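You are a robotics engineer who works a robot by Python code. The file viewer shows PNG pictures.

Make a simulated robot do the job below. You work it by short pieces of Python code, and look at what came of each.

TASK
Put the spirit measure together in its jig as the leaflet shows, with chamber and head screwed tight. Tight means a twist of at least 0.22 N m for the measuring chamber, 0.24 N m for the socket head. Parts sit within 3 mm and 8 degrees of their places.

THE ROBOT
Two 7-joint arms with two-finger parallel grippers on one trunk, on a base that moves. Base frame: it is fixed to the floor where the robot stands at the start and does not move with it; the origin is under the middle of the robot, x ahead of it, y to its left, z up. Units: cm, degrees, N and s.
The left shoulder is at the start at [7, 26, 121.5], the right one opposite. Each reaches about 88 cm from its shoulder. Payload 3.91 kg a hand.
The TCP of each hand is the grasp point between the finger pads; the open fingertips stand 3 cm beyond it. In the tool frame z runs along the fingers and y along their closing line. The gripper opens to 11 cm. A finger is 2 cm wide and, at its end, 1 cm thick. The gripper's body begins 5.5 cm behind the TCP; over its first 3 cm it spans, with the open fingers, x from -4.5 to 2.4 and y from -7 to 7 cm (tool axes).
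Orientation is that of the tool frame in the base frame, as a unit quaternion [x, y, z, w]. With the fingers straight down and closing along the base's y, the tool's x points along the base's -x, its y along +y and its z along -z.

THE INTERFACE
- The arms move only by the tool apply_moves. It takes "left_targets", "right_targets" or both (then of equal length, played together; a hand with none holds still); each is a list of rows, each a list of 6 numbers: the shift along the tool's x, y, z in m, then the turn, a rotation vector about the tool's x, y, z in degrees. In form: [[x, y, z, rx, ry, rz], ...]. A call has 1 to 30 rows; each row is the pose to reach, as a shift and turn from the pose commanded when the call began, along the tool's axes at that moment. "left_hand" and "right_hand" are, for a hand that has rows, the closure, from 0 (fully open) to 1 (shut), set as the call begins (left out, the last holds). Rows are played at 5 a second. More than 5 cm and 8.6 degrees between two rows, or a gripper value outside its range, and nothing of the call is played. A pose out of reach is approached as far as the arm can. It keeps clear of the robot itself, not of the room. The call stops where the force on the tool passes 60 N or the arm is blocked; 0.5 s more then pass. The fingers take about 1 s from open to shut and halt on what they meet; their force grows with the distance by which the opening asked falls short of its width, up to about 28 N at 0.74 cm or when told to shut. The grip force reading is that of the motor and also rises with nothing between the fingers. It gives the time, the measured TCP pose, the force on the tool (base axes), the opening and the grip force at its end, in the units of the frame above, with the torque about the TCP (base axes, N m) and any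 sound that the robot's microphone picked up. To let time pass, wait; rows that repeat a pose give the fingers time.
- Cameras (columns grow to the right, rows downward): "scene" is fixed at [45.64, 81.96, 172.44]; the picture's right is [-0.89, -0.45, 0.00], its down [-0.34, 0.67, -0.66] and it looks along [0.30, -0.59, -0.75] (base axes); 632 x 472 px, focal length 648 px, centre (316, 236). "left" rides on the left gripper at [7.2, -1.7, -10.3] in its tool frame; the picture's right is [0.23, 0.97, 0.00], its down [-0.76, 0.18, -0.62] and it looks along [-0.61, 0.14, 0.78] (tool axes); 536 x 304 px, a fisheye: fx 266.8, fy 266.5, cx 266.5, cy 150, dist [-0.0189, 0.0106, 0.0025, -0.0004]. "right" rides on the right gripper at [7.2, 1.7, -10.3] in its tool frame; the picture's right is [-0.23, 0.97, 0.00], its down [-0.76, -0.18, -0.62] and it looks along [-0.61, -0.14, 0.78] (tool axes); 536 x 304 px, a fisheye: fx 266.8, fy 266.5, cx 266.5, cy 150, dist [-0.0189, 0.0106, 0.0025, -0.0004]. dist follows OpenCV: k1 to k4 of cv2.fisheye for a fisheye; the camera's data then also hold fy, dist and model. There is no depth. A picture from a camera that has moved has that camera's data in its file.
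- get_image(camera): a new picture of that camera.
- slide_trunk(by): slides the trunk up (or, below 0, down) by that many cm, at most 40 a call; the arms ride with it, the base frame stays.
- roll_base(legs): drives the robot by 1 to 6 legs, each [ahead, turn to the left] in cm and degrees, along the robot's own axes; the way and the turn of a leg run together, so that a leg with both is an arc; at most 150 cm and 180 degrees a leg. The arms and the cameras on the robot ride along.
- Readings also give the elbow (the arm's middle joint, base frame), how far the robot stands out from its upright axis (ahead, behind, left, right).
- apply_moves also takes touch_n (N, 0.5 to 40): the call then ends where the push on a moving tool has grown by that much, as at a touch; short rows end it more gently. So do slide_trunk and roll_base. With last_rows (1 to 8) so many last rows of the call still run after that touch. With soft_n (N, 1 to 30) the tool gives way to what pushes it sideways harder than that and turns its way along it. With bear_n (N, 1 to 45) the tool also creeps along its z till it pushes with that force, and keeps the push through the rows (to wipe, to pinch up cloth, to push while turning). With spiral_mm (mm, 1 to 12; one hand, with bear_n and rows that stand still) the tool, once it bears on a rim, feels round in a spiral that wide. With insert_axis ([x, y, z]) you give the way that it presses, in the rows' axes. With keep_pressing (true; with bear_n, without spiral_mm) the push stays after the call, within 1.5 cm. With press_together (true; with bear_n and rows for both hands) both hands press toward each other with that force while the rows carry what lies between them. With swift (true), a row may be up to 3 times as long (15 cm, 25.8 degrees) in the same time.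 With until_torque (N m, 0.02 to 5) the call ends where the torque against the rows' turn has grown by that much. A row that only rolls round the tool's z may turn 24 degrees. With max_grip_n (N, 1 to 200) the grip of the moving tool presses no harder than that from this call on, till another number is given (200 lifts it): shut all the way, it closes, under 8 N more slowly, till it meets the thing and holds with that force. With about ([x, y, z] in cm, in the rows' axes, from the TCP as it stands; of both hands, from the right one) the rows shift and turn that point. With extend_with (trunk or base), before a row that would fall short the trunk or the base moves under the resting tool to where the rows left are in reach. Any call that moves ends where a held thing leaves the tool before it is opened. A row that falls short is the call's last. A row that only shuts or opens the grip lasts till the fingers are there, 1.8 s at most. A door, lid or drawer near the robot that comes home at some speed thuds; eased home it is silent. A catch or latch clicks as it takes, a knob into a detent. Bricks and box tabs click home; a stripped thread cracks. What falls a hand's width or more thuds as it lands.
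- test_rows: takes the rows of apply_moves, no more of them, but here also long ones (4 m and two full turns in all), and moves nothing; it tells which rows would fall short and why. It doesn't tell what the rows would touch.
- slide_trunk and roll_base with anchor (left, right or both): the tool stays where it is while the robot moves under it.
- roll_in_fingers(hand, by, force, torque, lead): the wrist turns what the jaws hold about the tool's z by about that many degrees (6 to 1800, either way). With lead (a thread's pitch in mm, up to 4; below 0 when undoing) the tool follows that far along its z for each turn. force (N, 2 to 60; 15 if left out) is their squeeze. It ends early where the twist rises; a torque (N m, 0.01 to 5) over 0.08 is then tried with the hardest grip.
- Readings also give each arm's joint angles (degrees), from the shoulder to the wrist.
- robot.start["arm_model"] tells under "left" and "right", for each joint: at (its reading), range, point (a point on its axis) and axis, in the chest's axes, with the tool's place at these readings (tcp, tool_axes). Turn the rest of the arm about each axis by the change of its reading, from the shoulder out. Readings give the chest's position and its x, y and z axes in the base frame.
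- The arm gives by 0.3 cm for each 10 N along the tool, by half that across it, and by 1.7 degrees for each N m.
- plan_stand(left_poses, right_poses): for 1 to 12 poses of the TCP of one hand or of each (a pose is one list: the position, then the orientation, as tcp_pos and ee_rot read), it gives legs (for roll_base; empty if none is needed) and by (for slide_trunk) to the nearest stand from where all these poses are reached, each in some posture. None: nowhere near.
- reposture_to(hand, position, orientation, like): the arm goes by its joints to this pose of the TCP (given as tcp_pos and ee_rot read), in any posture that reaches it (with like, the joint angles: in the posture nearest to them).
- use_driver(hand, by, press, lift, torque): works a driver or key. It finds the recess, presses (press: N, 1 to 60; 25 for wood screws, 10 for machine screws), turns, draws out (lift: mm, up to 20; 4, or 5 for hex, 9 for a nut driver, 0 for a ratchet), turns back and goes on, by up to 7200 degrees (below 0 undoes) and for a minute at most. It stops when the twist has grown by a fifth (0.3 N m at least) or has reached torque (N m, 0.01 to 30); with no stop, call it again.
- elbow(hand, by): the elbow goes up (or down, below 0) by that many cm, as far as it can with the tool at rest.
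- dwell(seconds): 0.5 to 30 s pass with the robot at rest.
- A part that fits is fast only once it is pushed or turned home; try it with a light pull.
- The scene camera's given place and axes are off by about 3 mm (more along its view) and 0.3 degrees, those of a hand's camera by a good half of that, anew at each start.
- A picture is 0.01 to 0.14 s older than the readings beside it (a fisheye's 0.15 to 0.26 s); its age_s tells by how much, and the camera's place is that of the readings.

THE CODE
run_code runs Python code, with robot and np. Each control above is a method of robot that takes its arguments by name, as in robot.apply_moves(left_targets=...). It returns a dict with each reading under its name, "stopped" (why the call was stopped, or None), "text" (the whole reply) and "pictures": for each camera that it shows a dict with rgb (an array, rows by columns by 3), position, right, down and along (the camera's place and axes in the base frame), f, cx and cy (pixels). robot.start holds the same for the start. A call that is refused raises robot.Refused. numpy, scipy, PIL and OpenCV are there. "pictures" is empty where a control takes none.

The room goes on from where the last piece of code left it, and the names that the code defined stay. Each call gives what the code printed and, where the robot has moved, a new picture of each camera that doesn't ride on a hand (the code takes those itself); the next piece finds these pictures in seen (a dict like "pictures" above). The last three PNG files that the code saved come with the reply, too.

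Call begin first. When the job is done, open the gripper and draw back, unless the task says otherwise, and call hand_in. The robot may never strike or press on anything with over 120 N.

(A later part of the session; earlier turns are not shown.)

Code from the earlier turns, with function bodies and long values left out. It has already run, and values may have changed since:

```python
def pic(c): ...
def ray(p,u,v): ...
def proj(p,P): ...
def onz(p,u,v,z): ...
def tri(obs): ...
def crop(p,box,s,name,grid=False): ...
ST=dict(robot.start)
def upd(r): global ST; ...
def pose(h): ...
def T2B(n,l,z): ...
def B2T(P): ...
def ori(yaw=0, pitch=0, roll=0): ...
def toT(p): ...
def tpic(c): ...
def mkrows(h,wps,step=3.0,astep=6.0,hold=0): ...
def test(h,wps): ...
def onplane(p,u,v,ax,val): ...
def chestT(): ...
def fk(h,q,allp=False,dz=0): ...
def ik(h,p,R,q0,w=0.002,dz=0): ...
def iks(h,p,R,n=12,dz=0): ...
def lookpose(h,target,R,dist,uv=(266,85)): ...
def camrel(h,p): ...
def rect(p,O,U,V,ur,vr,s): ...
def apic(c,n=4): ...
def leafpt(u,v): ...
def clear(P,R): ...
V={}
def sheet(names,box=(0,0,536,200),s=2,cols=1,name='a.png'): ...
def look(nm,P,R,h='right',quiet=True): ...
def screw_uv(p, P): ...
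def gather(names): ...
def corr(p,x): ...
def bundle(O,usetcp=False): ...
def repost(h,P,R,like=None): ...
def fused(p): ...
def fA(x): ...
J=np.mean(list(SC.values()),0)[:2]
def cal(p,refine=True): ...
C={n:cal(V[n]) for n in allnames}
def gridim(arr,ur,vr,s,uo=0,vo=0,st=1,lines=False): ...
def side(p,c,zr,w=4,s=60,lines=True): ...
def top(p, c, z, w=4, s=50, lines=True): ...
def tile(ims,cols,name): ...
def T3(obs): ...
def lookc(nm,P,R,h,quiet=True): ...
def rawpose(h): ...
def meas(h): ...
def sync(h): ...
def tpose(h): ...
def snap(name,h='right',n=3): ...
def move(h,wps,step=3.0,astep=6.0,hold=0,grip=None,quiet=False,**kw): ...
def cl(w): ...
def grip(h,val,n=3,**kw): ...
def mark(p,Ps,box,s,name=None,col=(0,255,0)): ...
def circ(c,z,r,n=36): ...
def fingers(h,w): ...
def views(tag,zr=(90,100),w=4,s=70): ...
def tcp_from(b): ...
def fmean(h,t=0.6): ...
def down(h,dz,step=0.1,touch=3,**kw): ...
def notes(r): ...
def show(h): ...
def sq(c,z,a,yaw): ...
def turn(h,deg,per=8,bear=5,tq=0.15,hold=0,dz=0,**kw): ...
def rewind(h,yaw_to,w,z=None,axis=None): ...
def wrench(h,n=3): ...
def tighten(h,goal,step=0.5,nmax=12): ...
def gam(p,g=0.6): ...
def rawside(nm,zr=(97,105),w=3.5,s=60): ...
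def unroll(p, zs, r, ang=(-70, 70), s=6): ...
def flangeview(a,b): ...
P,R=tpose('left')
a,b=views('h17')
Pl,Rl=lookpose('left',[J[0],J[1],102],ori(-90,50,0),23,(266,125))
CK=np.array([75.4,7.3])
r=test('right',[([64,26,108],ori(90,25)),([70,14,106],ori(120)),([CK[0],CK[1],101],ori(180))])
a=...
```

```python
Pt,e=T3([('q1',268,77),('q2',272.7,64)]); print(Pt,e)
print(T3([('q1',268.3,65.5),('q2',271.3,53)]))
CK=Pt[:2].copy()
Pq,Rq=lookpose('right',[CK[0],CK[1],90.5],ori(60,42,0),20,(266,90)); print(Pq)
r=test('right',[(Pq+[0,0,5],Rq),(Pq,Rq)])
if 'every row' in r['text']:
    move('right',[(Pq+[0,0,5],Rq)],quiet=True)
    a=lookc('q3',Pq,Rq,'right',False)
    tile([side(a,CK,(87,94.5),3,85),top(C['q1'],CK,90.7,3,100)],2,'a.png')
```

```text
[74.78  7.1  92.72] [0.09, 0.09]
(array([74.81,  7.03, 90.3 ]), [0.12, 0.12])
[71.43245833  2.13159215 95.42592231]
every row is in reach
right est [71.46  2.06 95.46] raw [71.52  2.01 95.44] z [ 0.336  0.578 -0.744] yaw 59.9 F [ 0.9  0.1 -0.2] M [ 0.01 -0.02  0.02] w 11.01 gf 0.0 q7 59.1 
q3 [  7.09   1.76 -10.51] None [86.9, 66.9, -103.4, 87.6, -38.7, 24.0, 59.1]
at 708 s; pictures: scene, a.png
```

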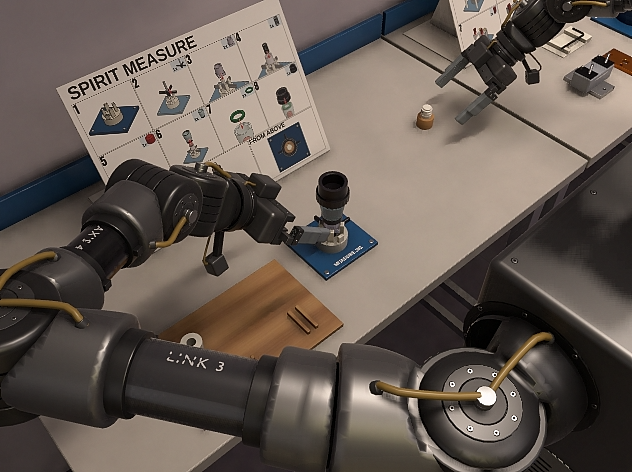

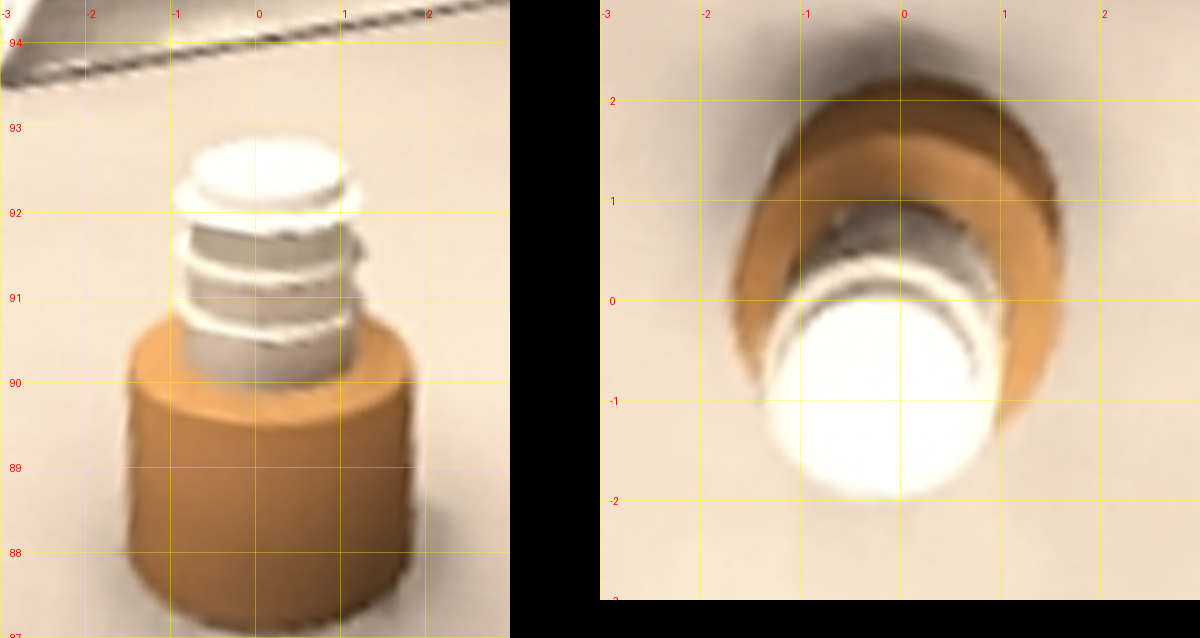

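```python
CK=np.array([74.85,7.05])
move('right',[(Pq+[0,0,5],Rq),([CK[0],CK[1],100],ori(90))],quiet=True,grip=cl(4))
move('right',[([CK[0],CK[1],93.45],ori(90))],step=0.6,hold=2,touch_n=3)
p=snap('q4','right')
grip('right',1.0,n=6,max_grip_n=8)
grip('right',cl(4),n=4)
P,R=tpose('right')
move('right',[(P,ori(180))],astep=8,hold=2)
p1=snap('q5','right')
grip('right',1.0,n=6,max_grip_n=200)
P,R=tpose('right')
move('right',[(P+[0,0,1],R)],step=0.5,touch_n=6,quiet=True)
move('right',[(P+[0,0,6],R)],hold=2)
p2=snap('q6','right'); P2,_=tpose('right')
tile([mark(p,[circ(CK,90.3,1.67,36)],(210,60,330,170),4),mark(p1,[circ(P,90.3,1.67,36)],(210,60,330,170),4),mark(p2,[circ(P2,96.3,1.67,36)],(210,60,330,170),4)],3,'a.png')
```

```text
right est [74.83  7.05 93.46] raw [74.82  7.07 93.5 ] z [-0.     0.002 -1.   ] yaw 90.0 F [ 0.4 -0.4 -1.2] M [ 0.06 -0.02  0.02] w 4.01 gf 0.1 q7 39.4 
right est [74.83  7.05 93.46] raw [74.83  7.1  93.51] z [-0.     0.002 -1.   ] yaw 90.0 F [-0.5 -0.2  0.4] M [0.01 0.   0.02] w 2.0 gf 6.7 q7 39.6 
right est [74.83  7.05 93.46] raw [74.85  7.1  93.49] z [-0.     0.002 -1.   ] yaw 90.0 F [0.5 0.6 0.9] M [0.03 0.01 0.02] w 3.98 gf 0.2 q7 39.5 
right est [74.78  7.04 93.46] raw [74.79  7.01 93.51] z [ 0.001 -0.001 -1.   ] yaw -179.9 F [0.3 0.  0.6] M [-0.01  0.04 -0.02] w 3.98 gf 0.0 q7 -47.6 
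right est [74.78  7.04 93.46] raw [74.81  7.03 93.49] z [ 0.001 -0.001 -1.   ] yaw -179.9 F [-0.5 -0.9  0. ] M [ 0.    0.   -0.02] w 1.9 gf 28.2 q7 -47.6 
right est [74.81  7.06 99.42] raw [74.85  7.04 99.4 ] z [ 0.    -0.001 -1.   ] yaw -179.9 F [-1.6  0.7 -0.2] M [-0.01 -0.01  0.  ] w 1.9 gf 27.9 q7 -48.0
at 726 s; pictures: scene, a.png
```

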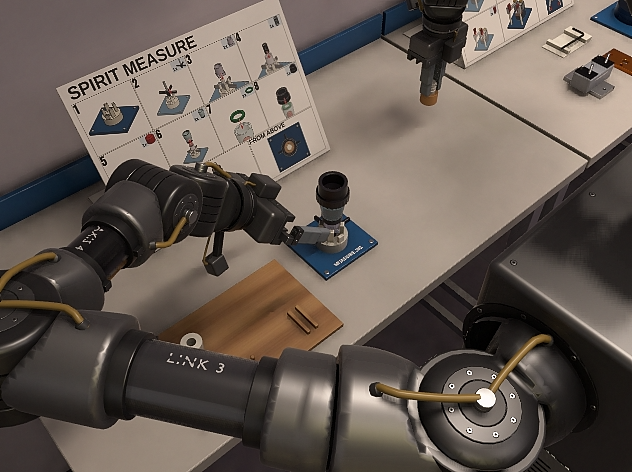

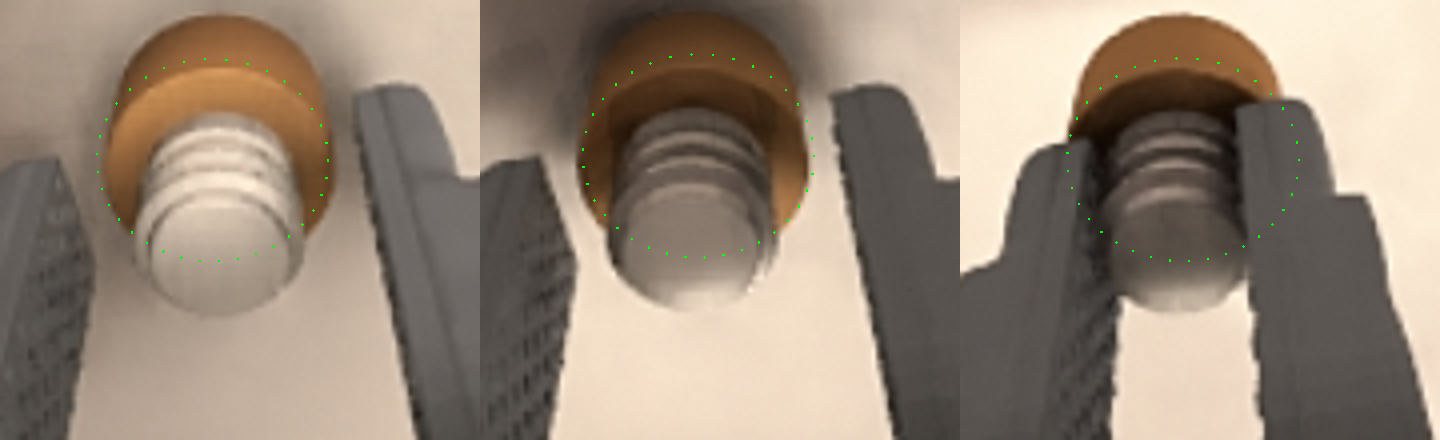

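```python
move('right',[([CK[0]-2,CK[1]+3,112],ori(180)),([J[0],J[1],112],ori(180))],quiet=True)
move('right',[([J[0],J[1],108.9],ori(180))],step=0.6,hold=2,touch_n=3)
def views2(tag):
    a=snap(tag+'L','left'); b=snap(tag+'R','right'); print('screws',a['nscrew'],b['nscrew'],tcp_from(b)[0].round(2)); return a,b
a,b=views2('q7')
P,_=tpose('right')
tile([side(gam(a,.8),J,(99,107),3.5,90),mark(gam(b,.7),[circ(J,103.0,2.22,36),circ(J,P[2]-5.4,1.67,30),circ(J,P[2]-3.1,1.67,30)],(205,30,335,160),5)],2,'a.png')
```

```text
right est [ 63.98  42.98 108.87] raw [ 63.97  43.04 108.85] z [ 0.    -0.001 -1.   ] yaw 179.8 F [ 0.3  0.4 -0.8] M [-0.02 -0.01 -0.01] w 1.9 gf 28.1 q7 3.8 
screws 0 1 [ 63.97  43.02 108.86]
at 732 s; pictures: scene, a.png
```

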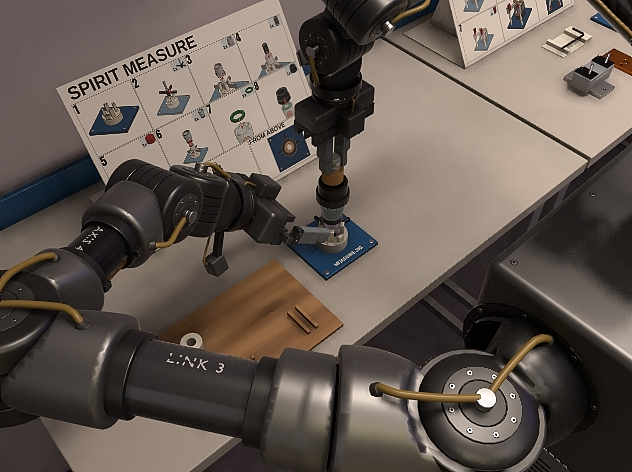

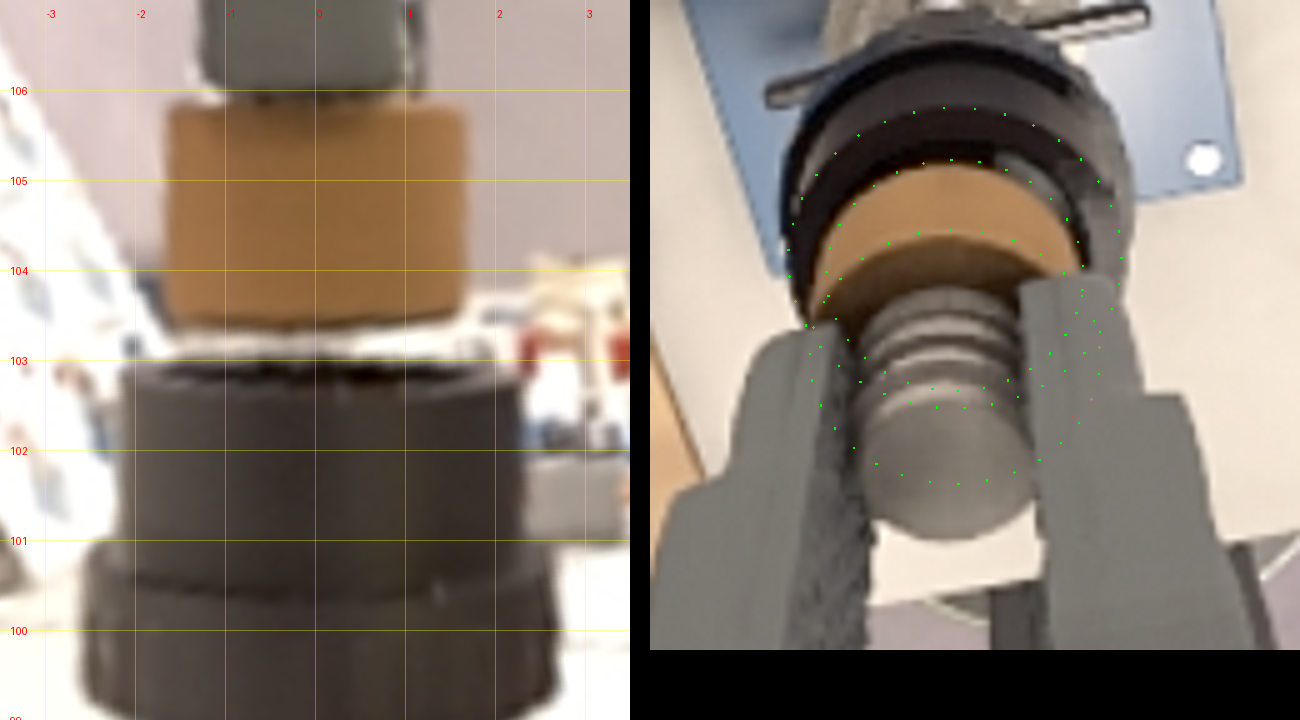

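```python
P,R=tpose('right')
move('right',[(P+[-0.06,-0.06,-0.2],R)],hold=1)
down('right',2.2,0.08,4); print(fmean('right'))
a,b=views2('q8')
tile([side(gam(a,.8),J,(99,107),3.5,90),mark(gam(b,.7),[circ(J,103.0,2.22,36)],(205,30,335,160),5)],2,'a.png')
```

```text
right est [ 63.92  42.94 108.67] raw [ 63.96  42.94 108.71] z [ 0.    -0.001 -1.   ] yaw 179.8 F [-0.1  0.2 -0.3] M [ 0.04 -0.01 -0.01] w 1.9 gf 28.2 q7 4.0 
right est [ 63.92  42.88 106.53] raw [ 63.97  42.85 106.57] z [-0.    -0.001 -1.   ] yaw 179.7 F [-0.3 -0.2  0. ] M [-0.02  0.02  0.03] w 1.9 gf 27.8 q7 5.0 
[ 0.98411802 -0.03888095 -0.2       ]
screws 0 2 [ 63.93  42.84 106.59]
at 739 s; pictures: scene, a.png
```

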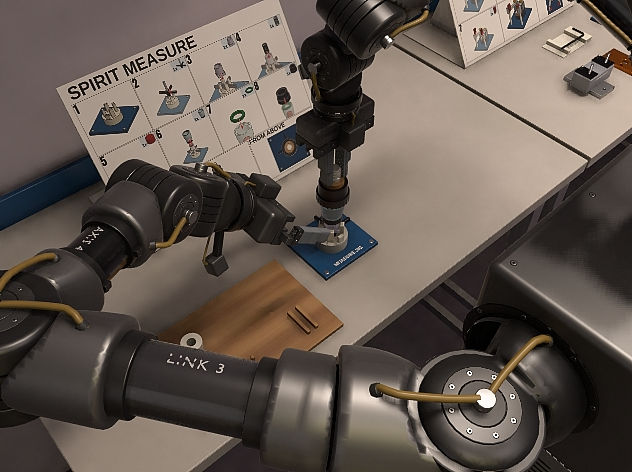

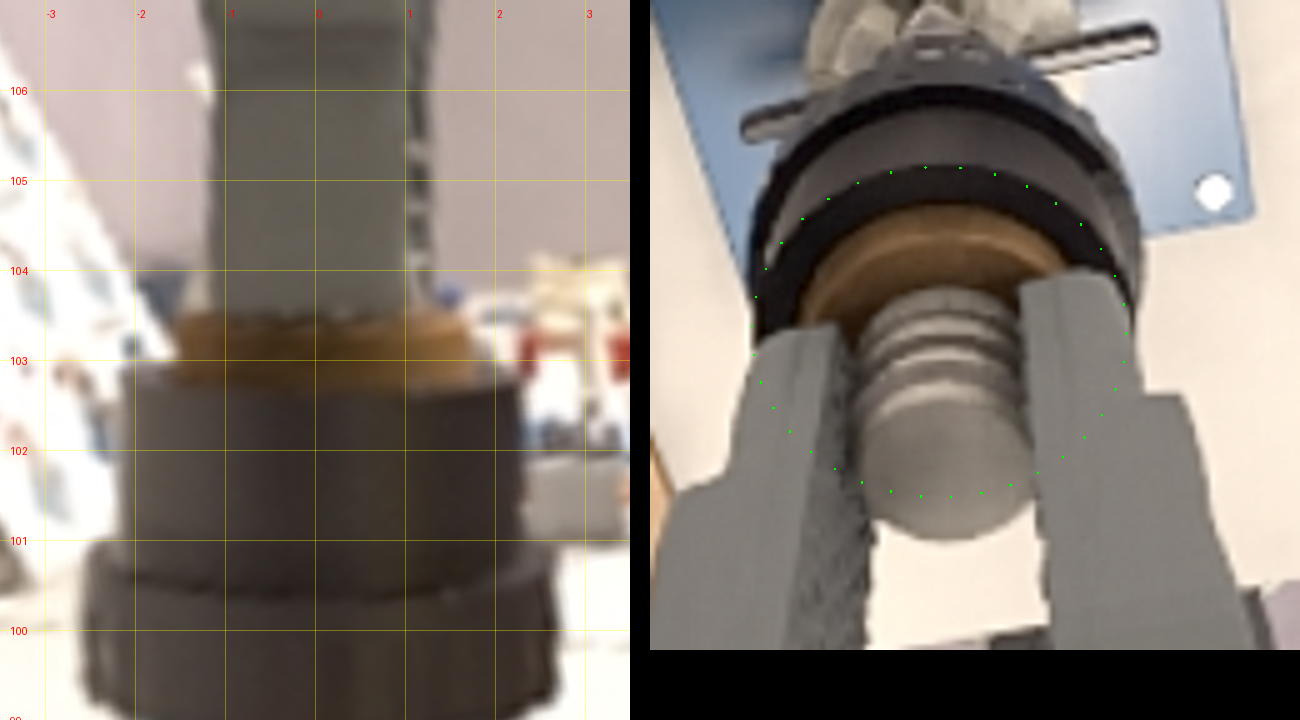

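```python
down('right',0.7,0.05,6); print(fmean('right'))
a,b=views2('q9')
tile([side(gam(a,.8),J,(99,107),3.5,90)],1,'a.png')
```

```text
>> heard: snap
   >> stopped in row 12 (right hand): the force on the tool changed by as much as was asked
right est [ 63.99  43.01 106.4 ] raw [ 64.04  43.05 106.34] z [ 0.    -0.002 -1.   ] yaw 179.6 F [0.2 0.8 0.7] M [-0.02 -0.02  0.01] w 1.9 gf 27.7 q7 4.9 STOP
[-0.20288415  0.78028073  0.7       ]
screws 0 2 [ 63.96  42.95 106.39]
at 742 s; pictures: scene, a.png
```

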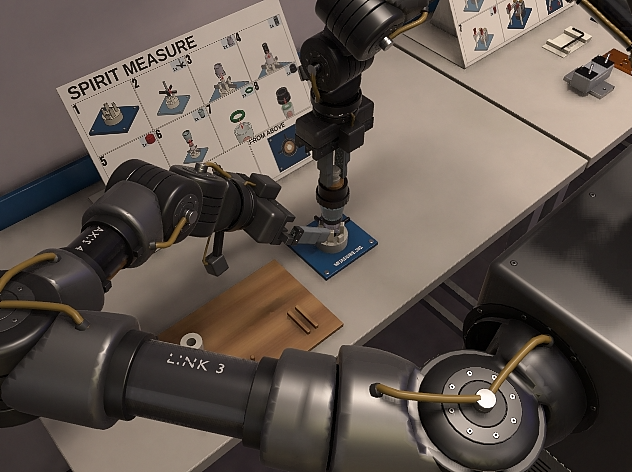

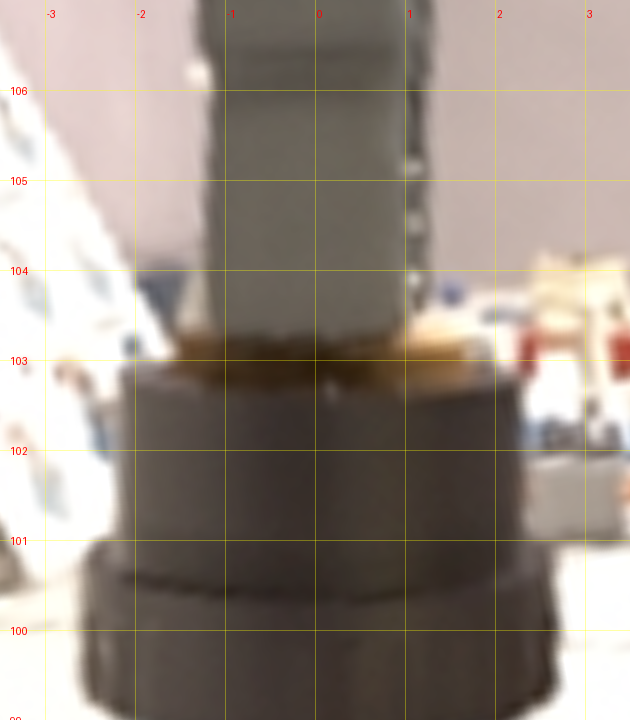

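```python
P0,R=tpose('right')
down('right',0.6,0.06,12); print(fmean('right'))
snap('q10','left')
P,R=tpose('right')
move('right',[(P+[0,0,0.3],R)],step=0.08,hold=2); print(fmean('right'))
snap('q11','left')
tile([side(gam(cal(V[n],False),.8),J,(90,106),4.5,55) for n in ('q10','q11')],2,'a.png')
```

```text
>> stopped in row 10 (right hand): the force on the tool changed by as much as was asked
right est [ 64.    42.92 106.35] raw [ 64.04  43.   106.34] z [ 0.003  0.004 -1.   ] yaw 179.7 F [-0.2  0.3  0. ] M [0.02 0.03 0.04] w 1.9 gf 28.2 q7 5.0 STOP
[-0.94619021  0.48448333  1.        ]
right est [ 64.01  42.93 106.63] raw [ 64.03  42.93 106.58] z [ 0.003  0.003 -1.   ] yaw 179.6 F [-1.7 -0.1 -1.5] M [0.04 0.07 0.03] w 1.9 gf 27.6 q7 4.9 
[-0.22375433 -0.51955173 -0.8       ]
at 748 s; pictures: scene, a.png
```

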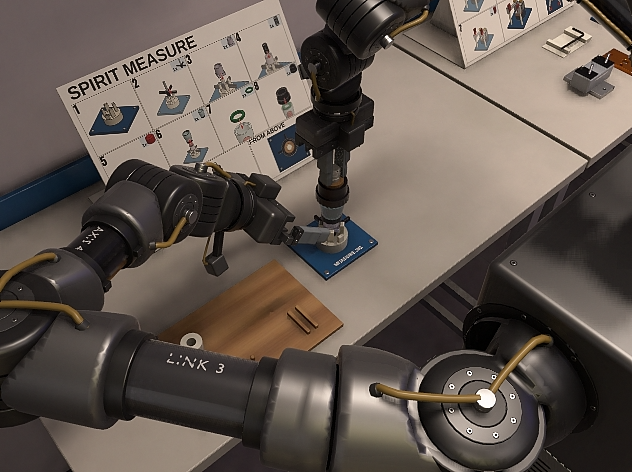

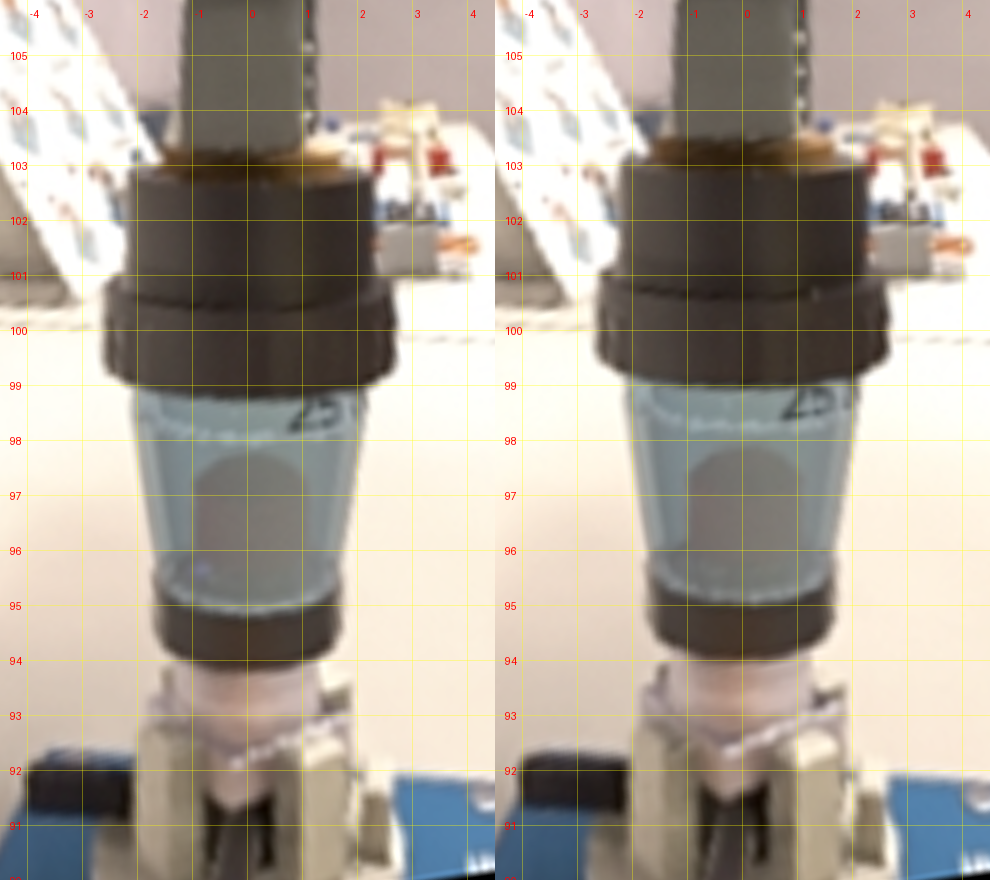

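```python
down('right',0.6,0.05,4); print(fmean('right'))
grip('right',cl(6),n=5)
P,R=tpose('right'); move('right',[(P+[0,0,6],R)],step=1.2,hold=2,grip=0.0)
lookc('f1',[62,43,114],ori(180),'right')
lookc('f2',[64,37,111],ori(90),'right')
a=snap('f0','left')
tile([side(gam(a,.8),J,(88,107),5,50),top(gam(C['f1'],.8),J,91.7,7,40),top(gam(C['f2'],.8),J,91.7,7,40)],3,'a.png')
```

```text
>> stopped in row 10 (right hand): the force on the tool changed by as much as was asked
right est [ 63.94  43.06 106.37] raw [ 63.95  43.1  106.42] z [ 0.004  0.001 -1.   ] yaw 179.6 F [ 0.1 -0.7  0.6] M [ 0.03 -0.02  0.06] w 1.9 gf 27.5 q7 5.2 STOP
[-0.61246499  0.18677965  0.3       ]
right est [ 63.94  43.06 106.37] raw [ 63.94  43.09 106.39] z [ 0.004  0.001 -1.   ] yaw 179.6 F [-0.  -0.4 -0.5] M [ 0.01 -0.02 -0.04] w 5.91 gf 0.0 q7 5.2 
right est [ 63.93  42.99 112.36] raw [ 63.91  42.9  112.36] z [ 0.004  0.001 -1.   ] yaw 179.6 F [-0.8 -0.1 -0.2] M [ 0.01 -0.03  0.  ] w 11.0 gf 0.1 q7 2.8 
f1 [  7.11   1.81 -10.46] None [124.3, 0.9, -107.5, 94.9, -70.4, 32.9, 4.8]
f2 [  7.14   1.75 -10.46] None [120.8, 8.9, -110.4, 99.3, -69.7, 27.8, 90.4]
at 758 s; pictures: scene, a.png
```

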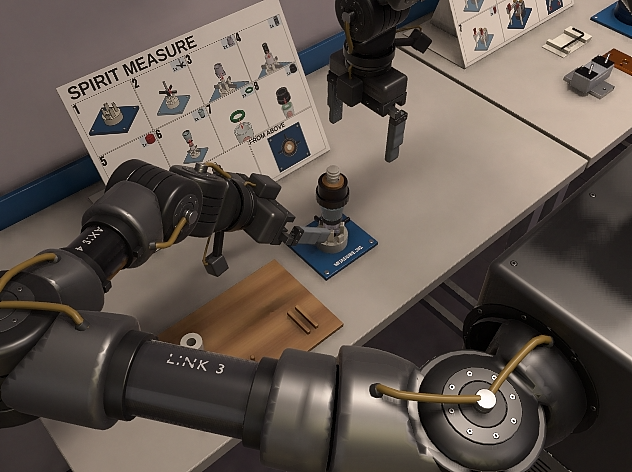

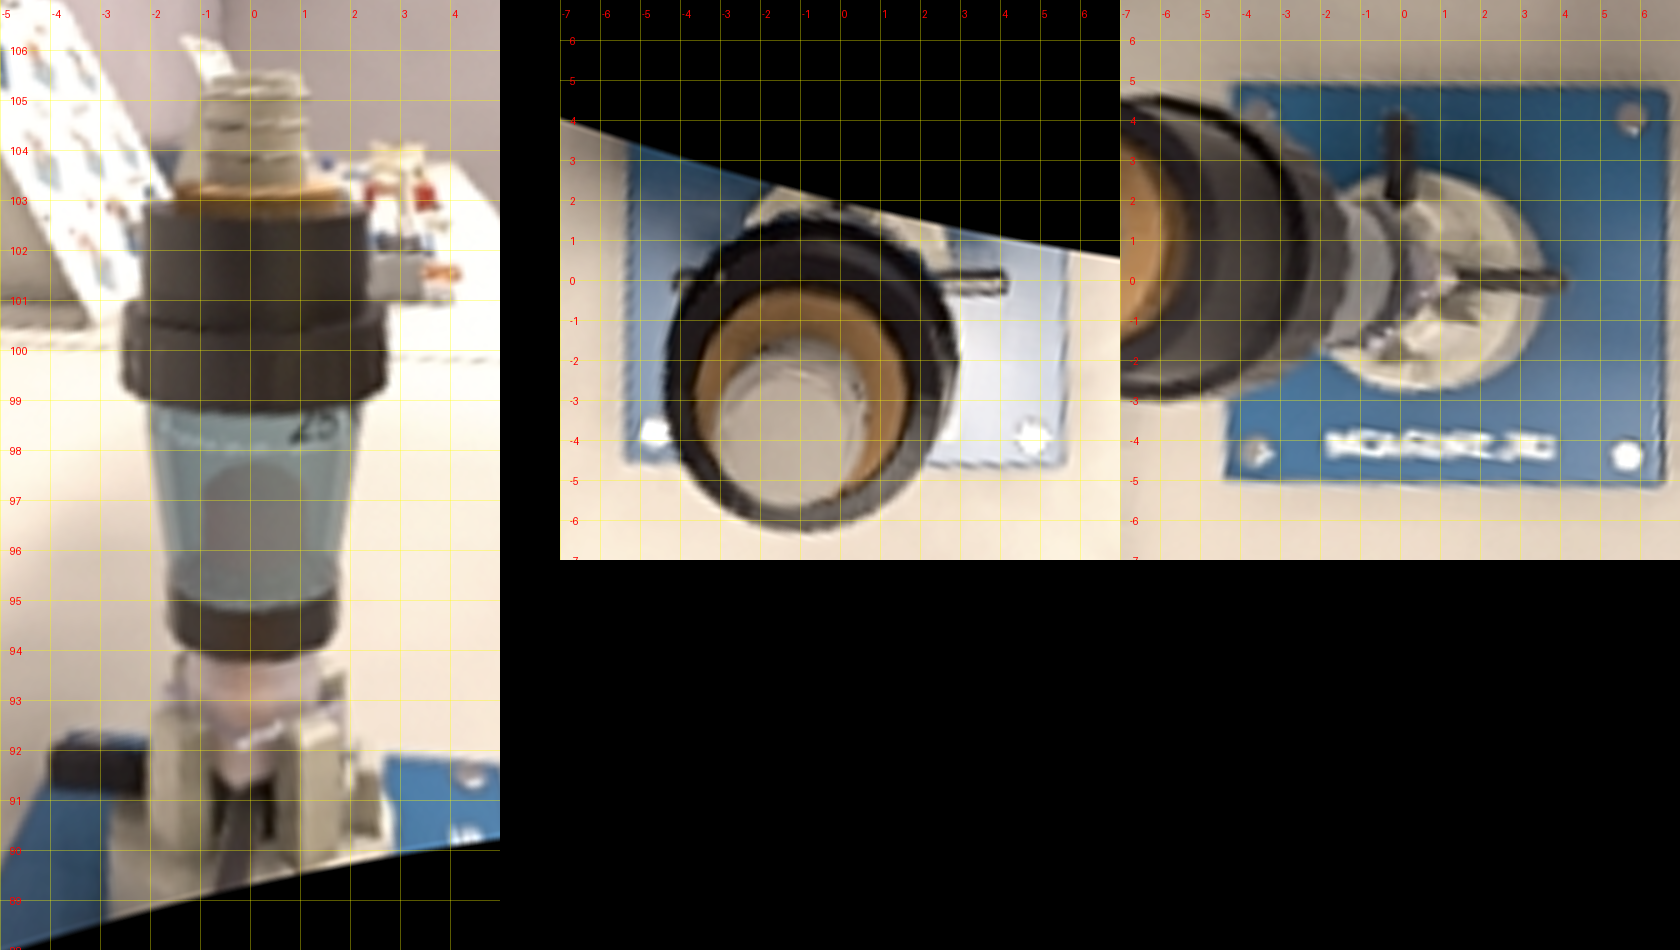

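```python
move('right',[([60,22,117],ori(120)),([56,14,117],ori(150))])
P,R=tpose('left')
move('left',[(P+[0,8,5],R),([58,78,114],ori(270,20))])
r=upd(robot.dwell(seconds=3)); notes(r)
p=apic('scene',4); crop(p,(250,140,400,290),6,'a.png')
```

```text
right est [ 56.    14.03 117.01] raw [ 56.09  14.09 117.05] z [ 0.003  0.001 -1.   ] yaw 150.0 F [-0.4  0.1  0.9] M [-0.03  0.03  0.02] w 11.0 gf 0.0 q7 18.4 
left est [ 57.93  78.01 113.9 ] raw [ 57.9   78.01 113.9 ] z [ 0.    -0.343 -0.939] yaw -89.9 F [ 0.1  0.1 -0.4] M [0.02 0.02 0.  ] w 10.94 gf 0.0 q7 60.3
at 767 s; pictures: scene, a.png
```

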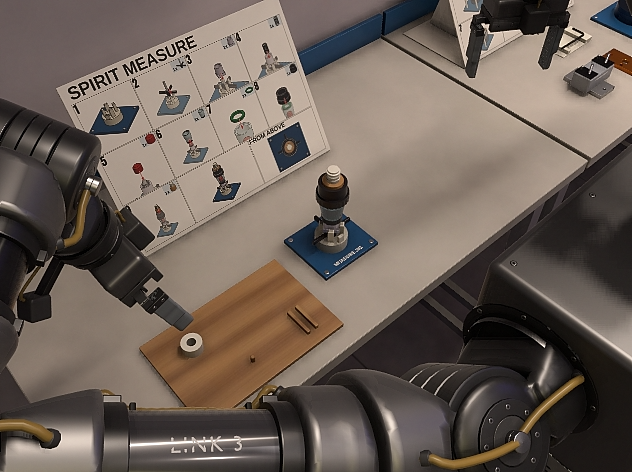

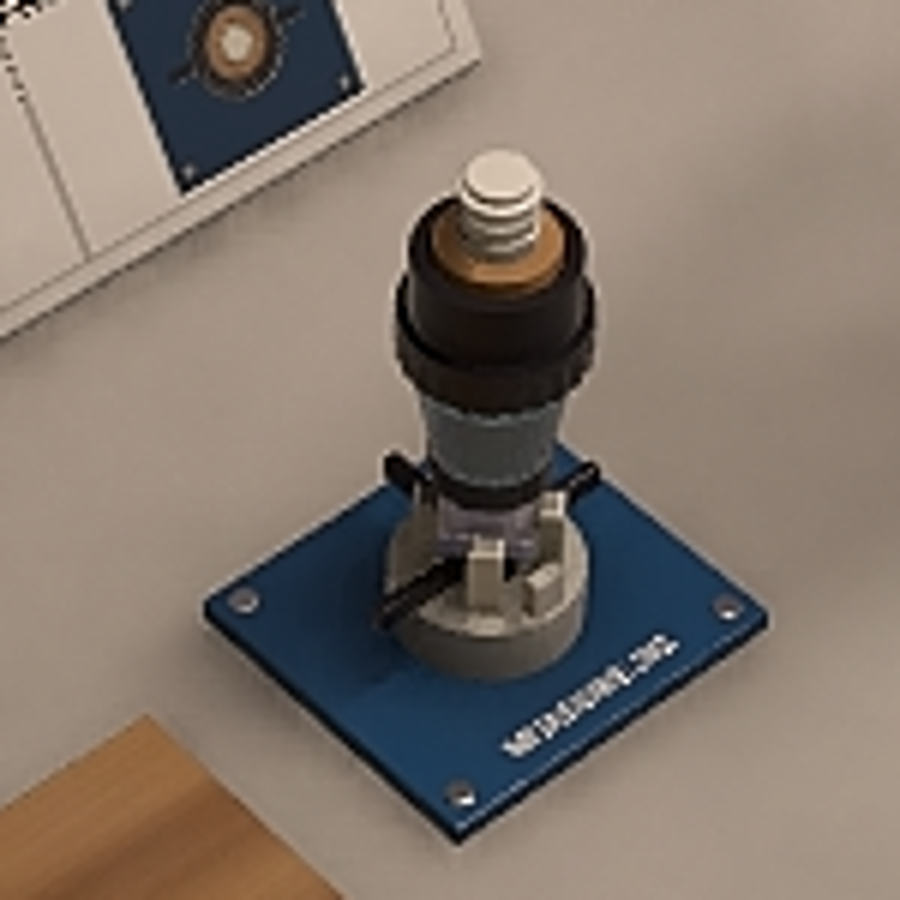

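Request:
hand_in()

```text
Handed in.
```

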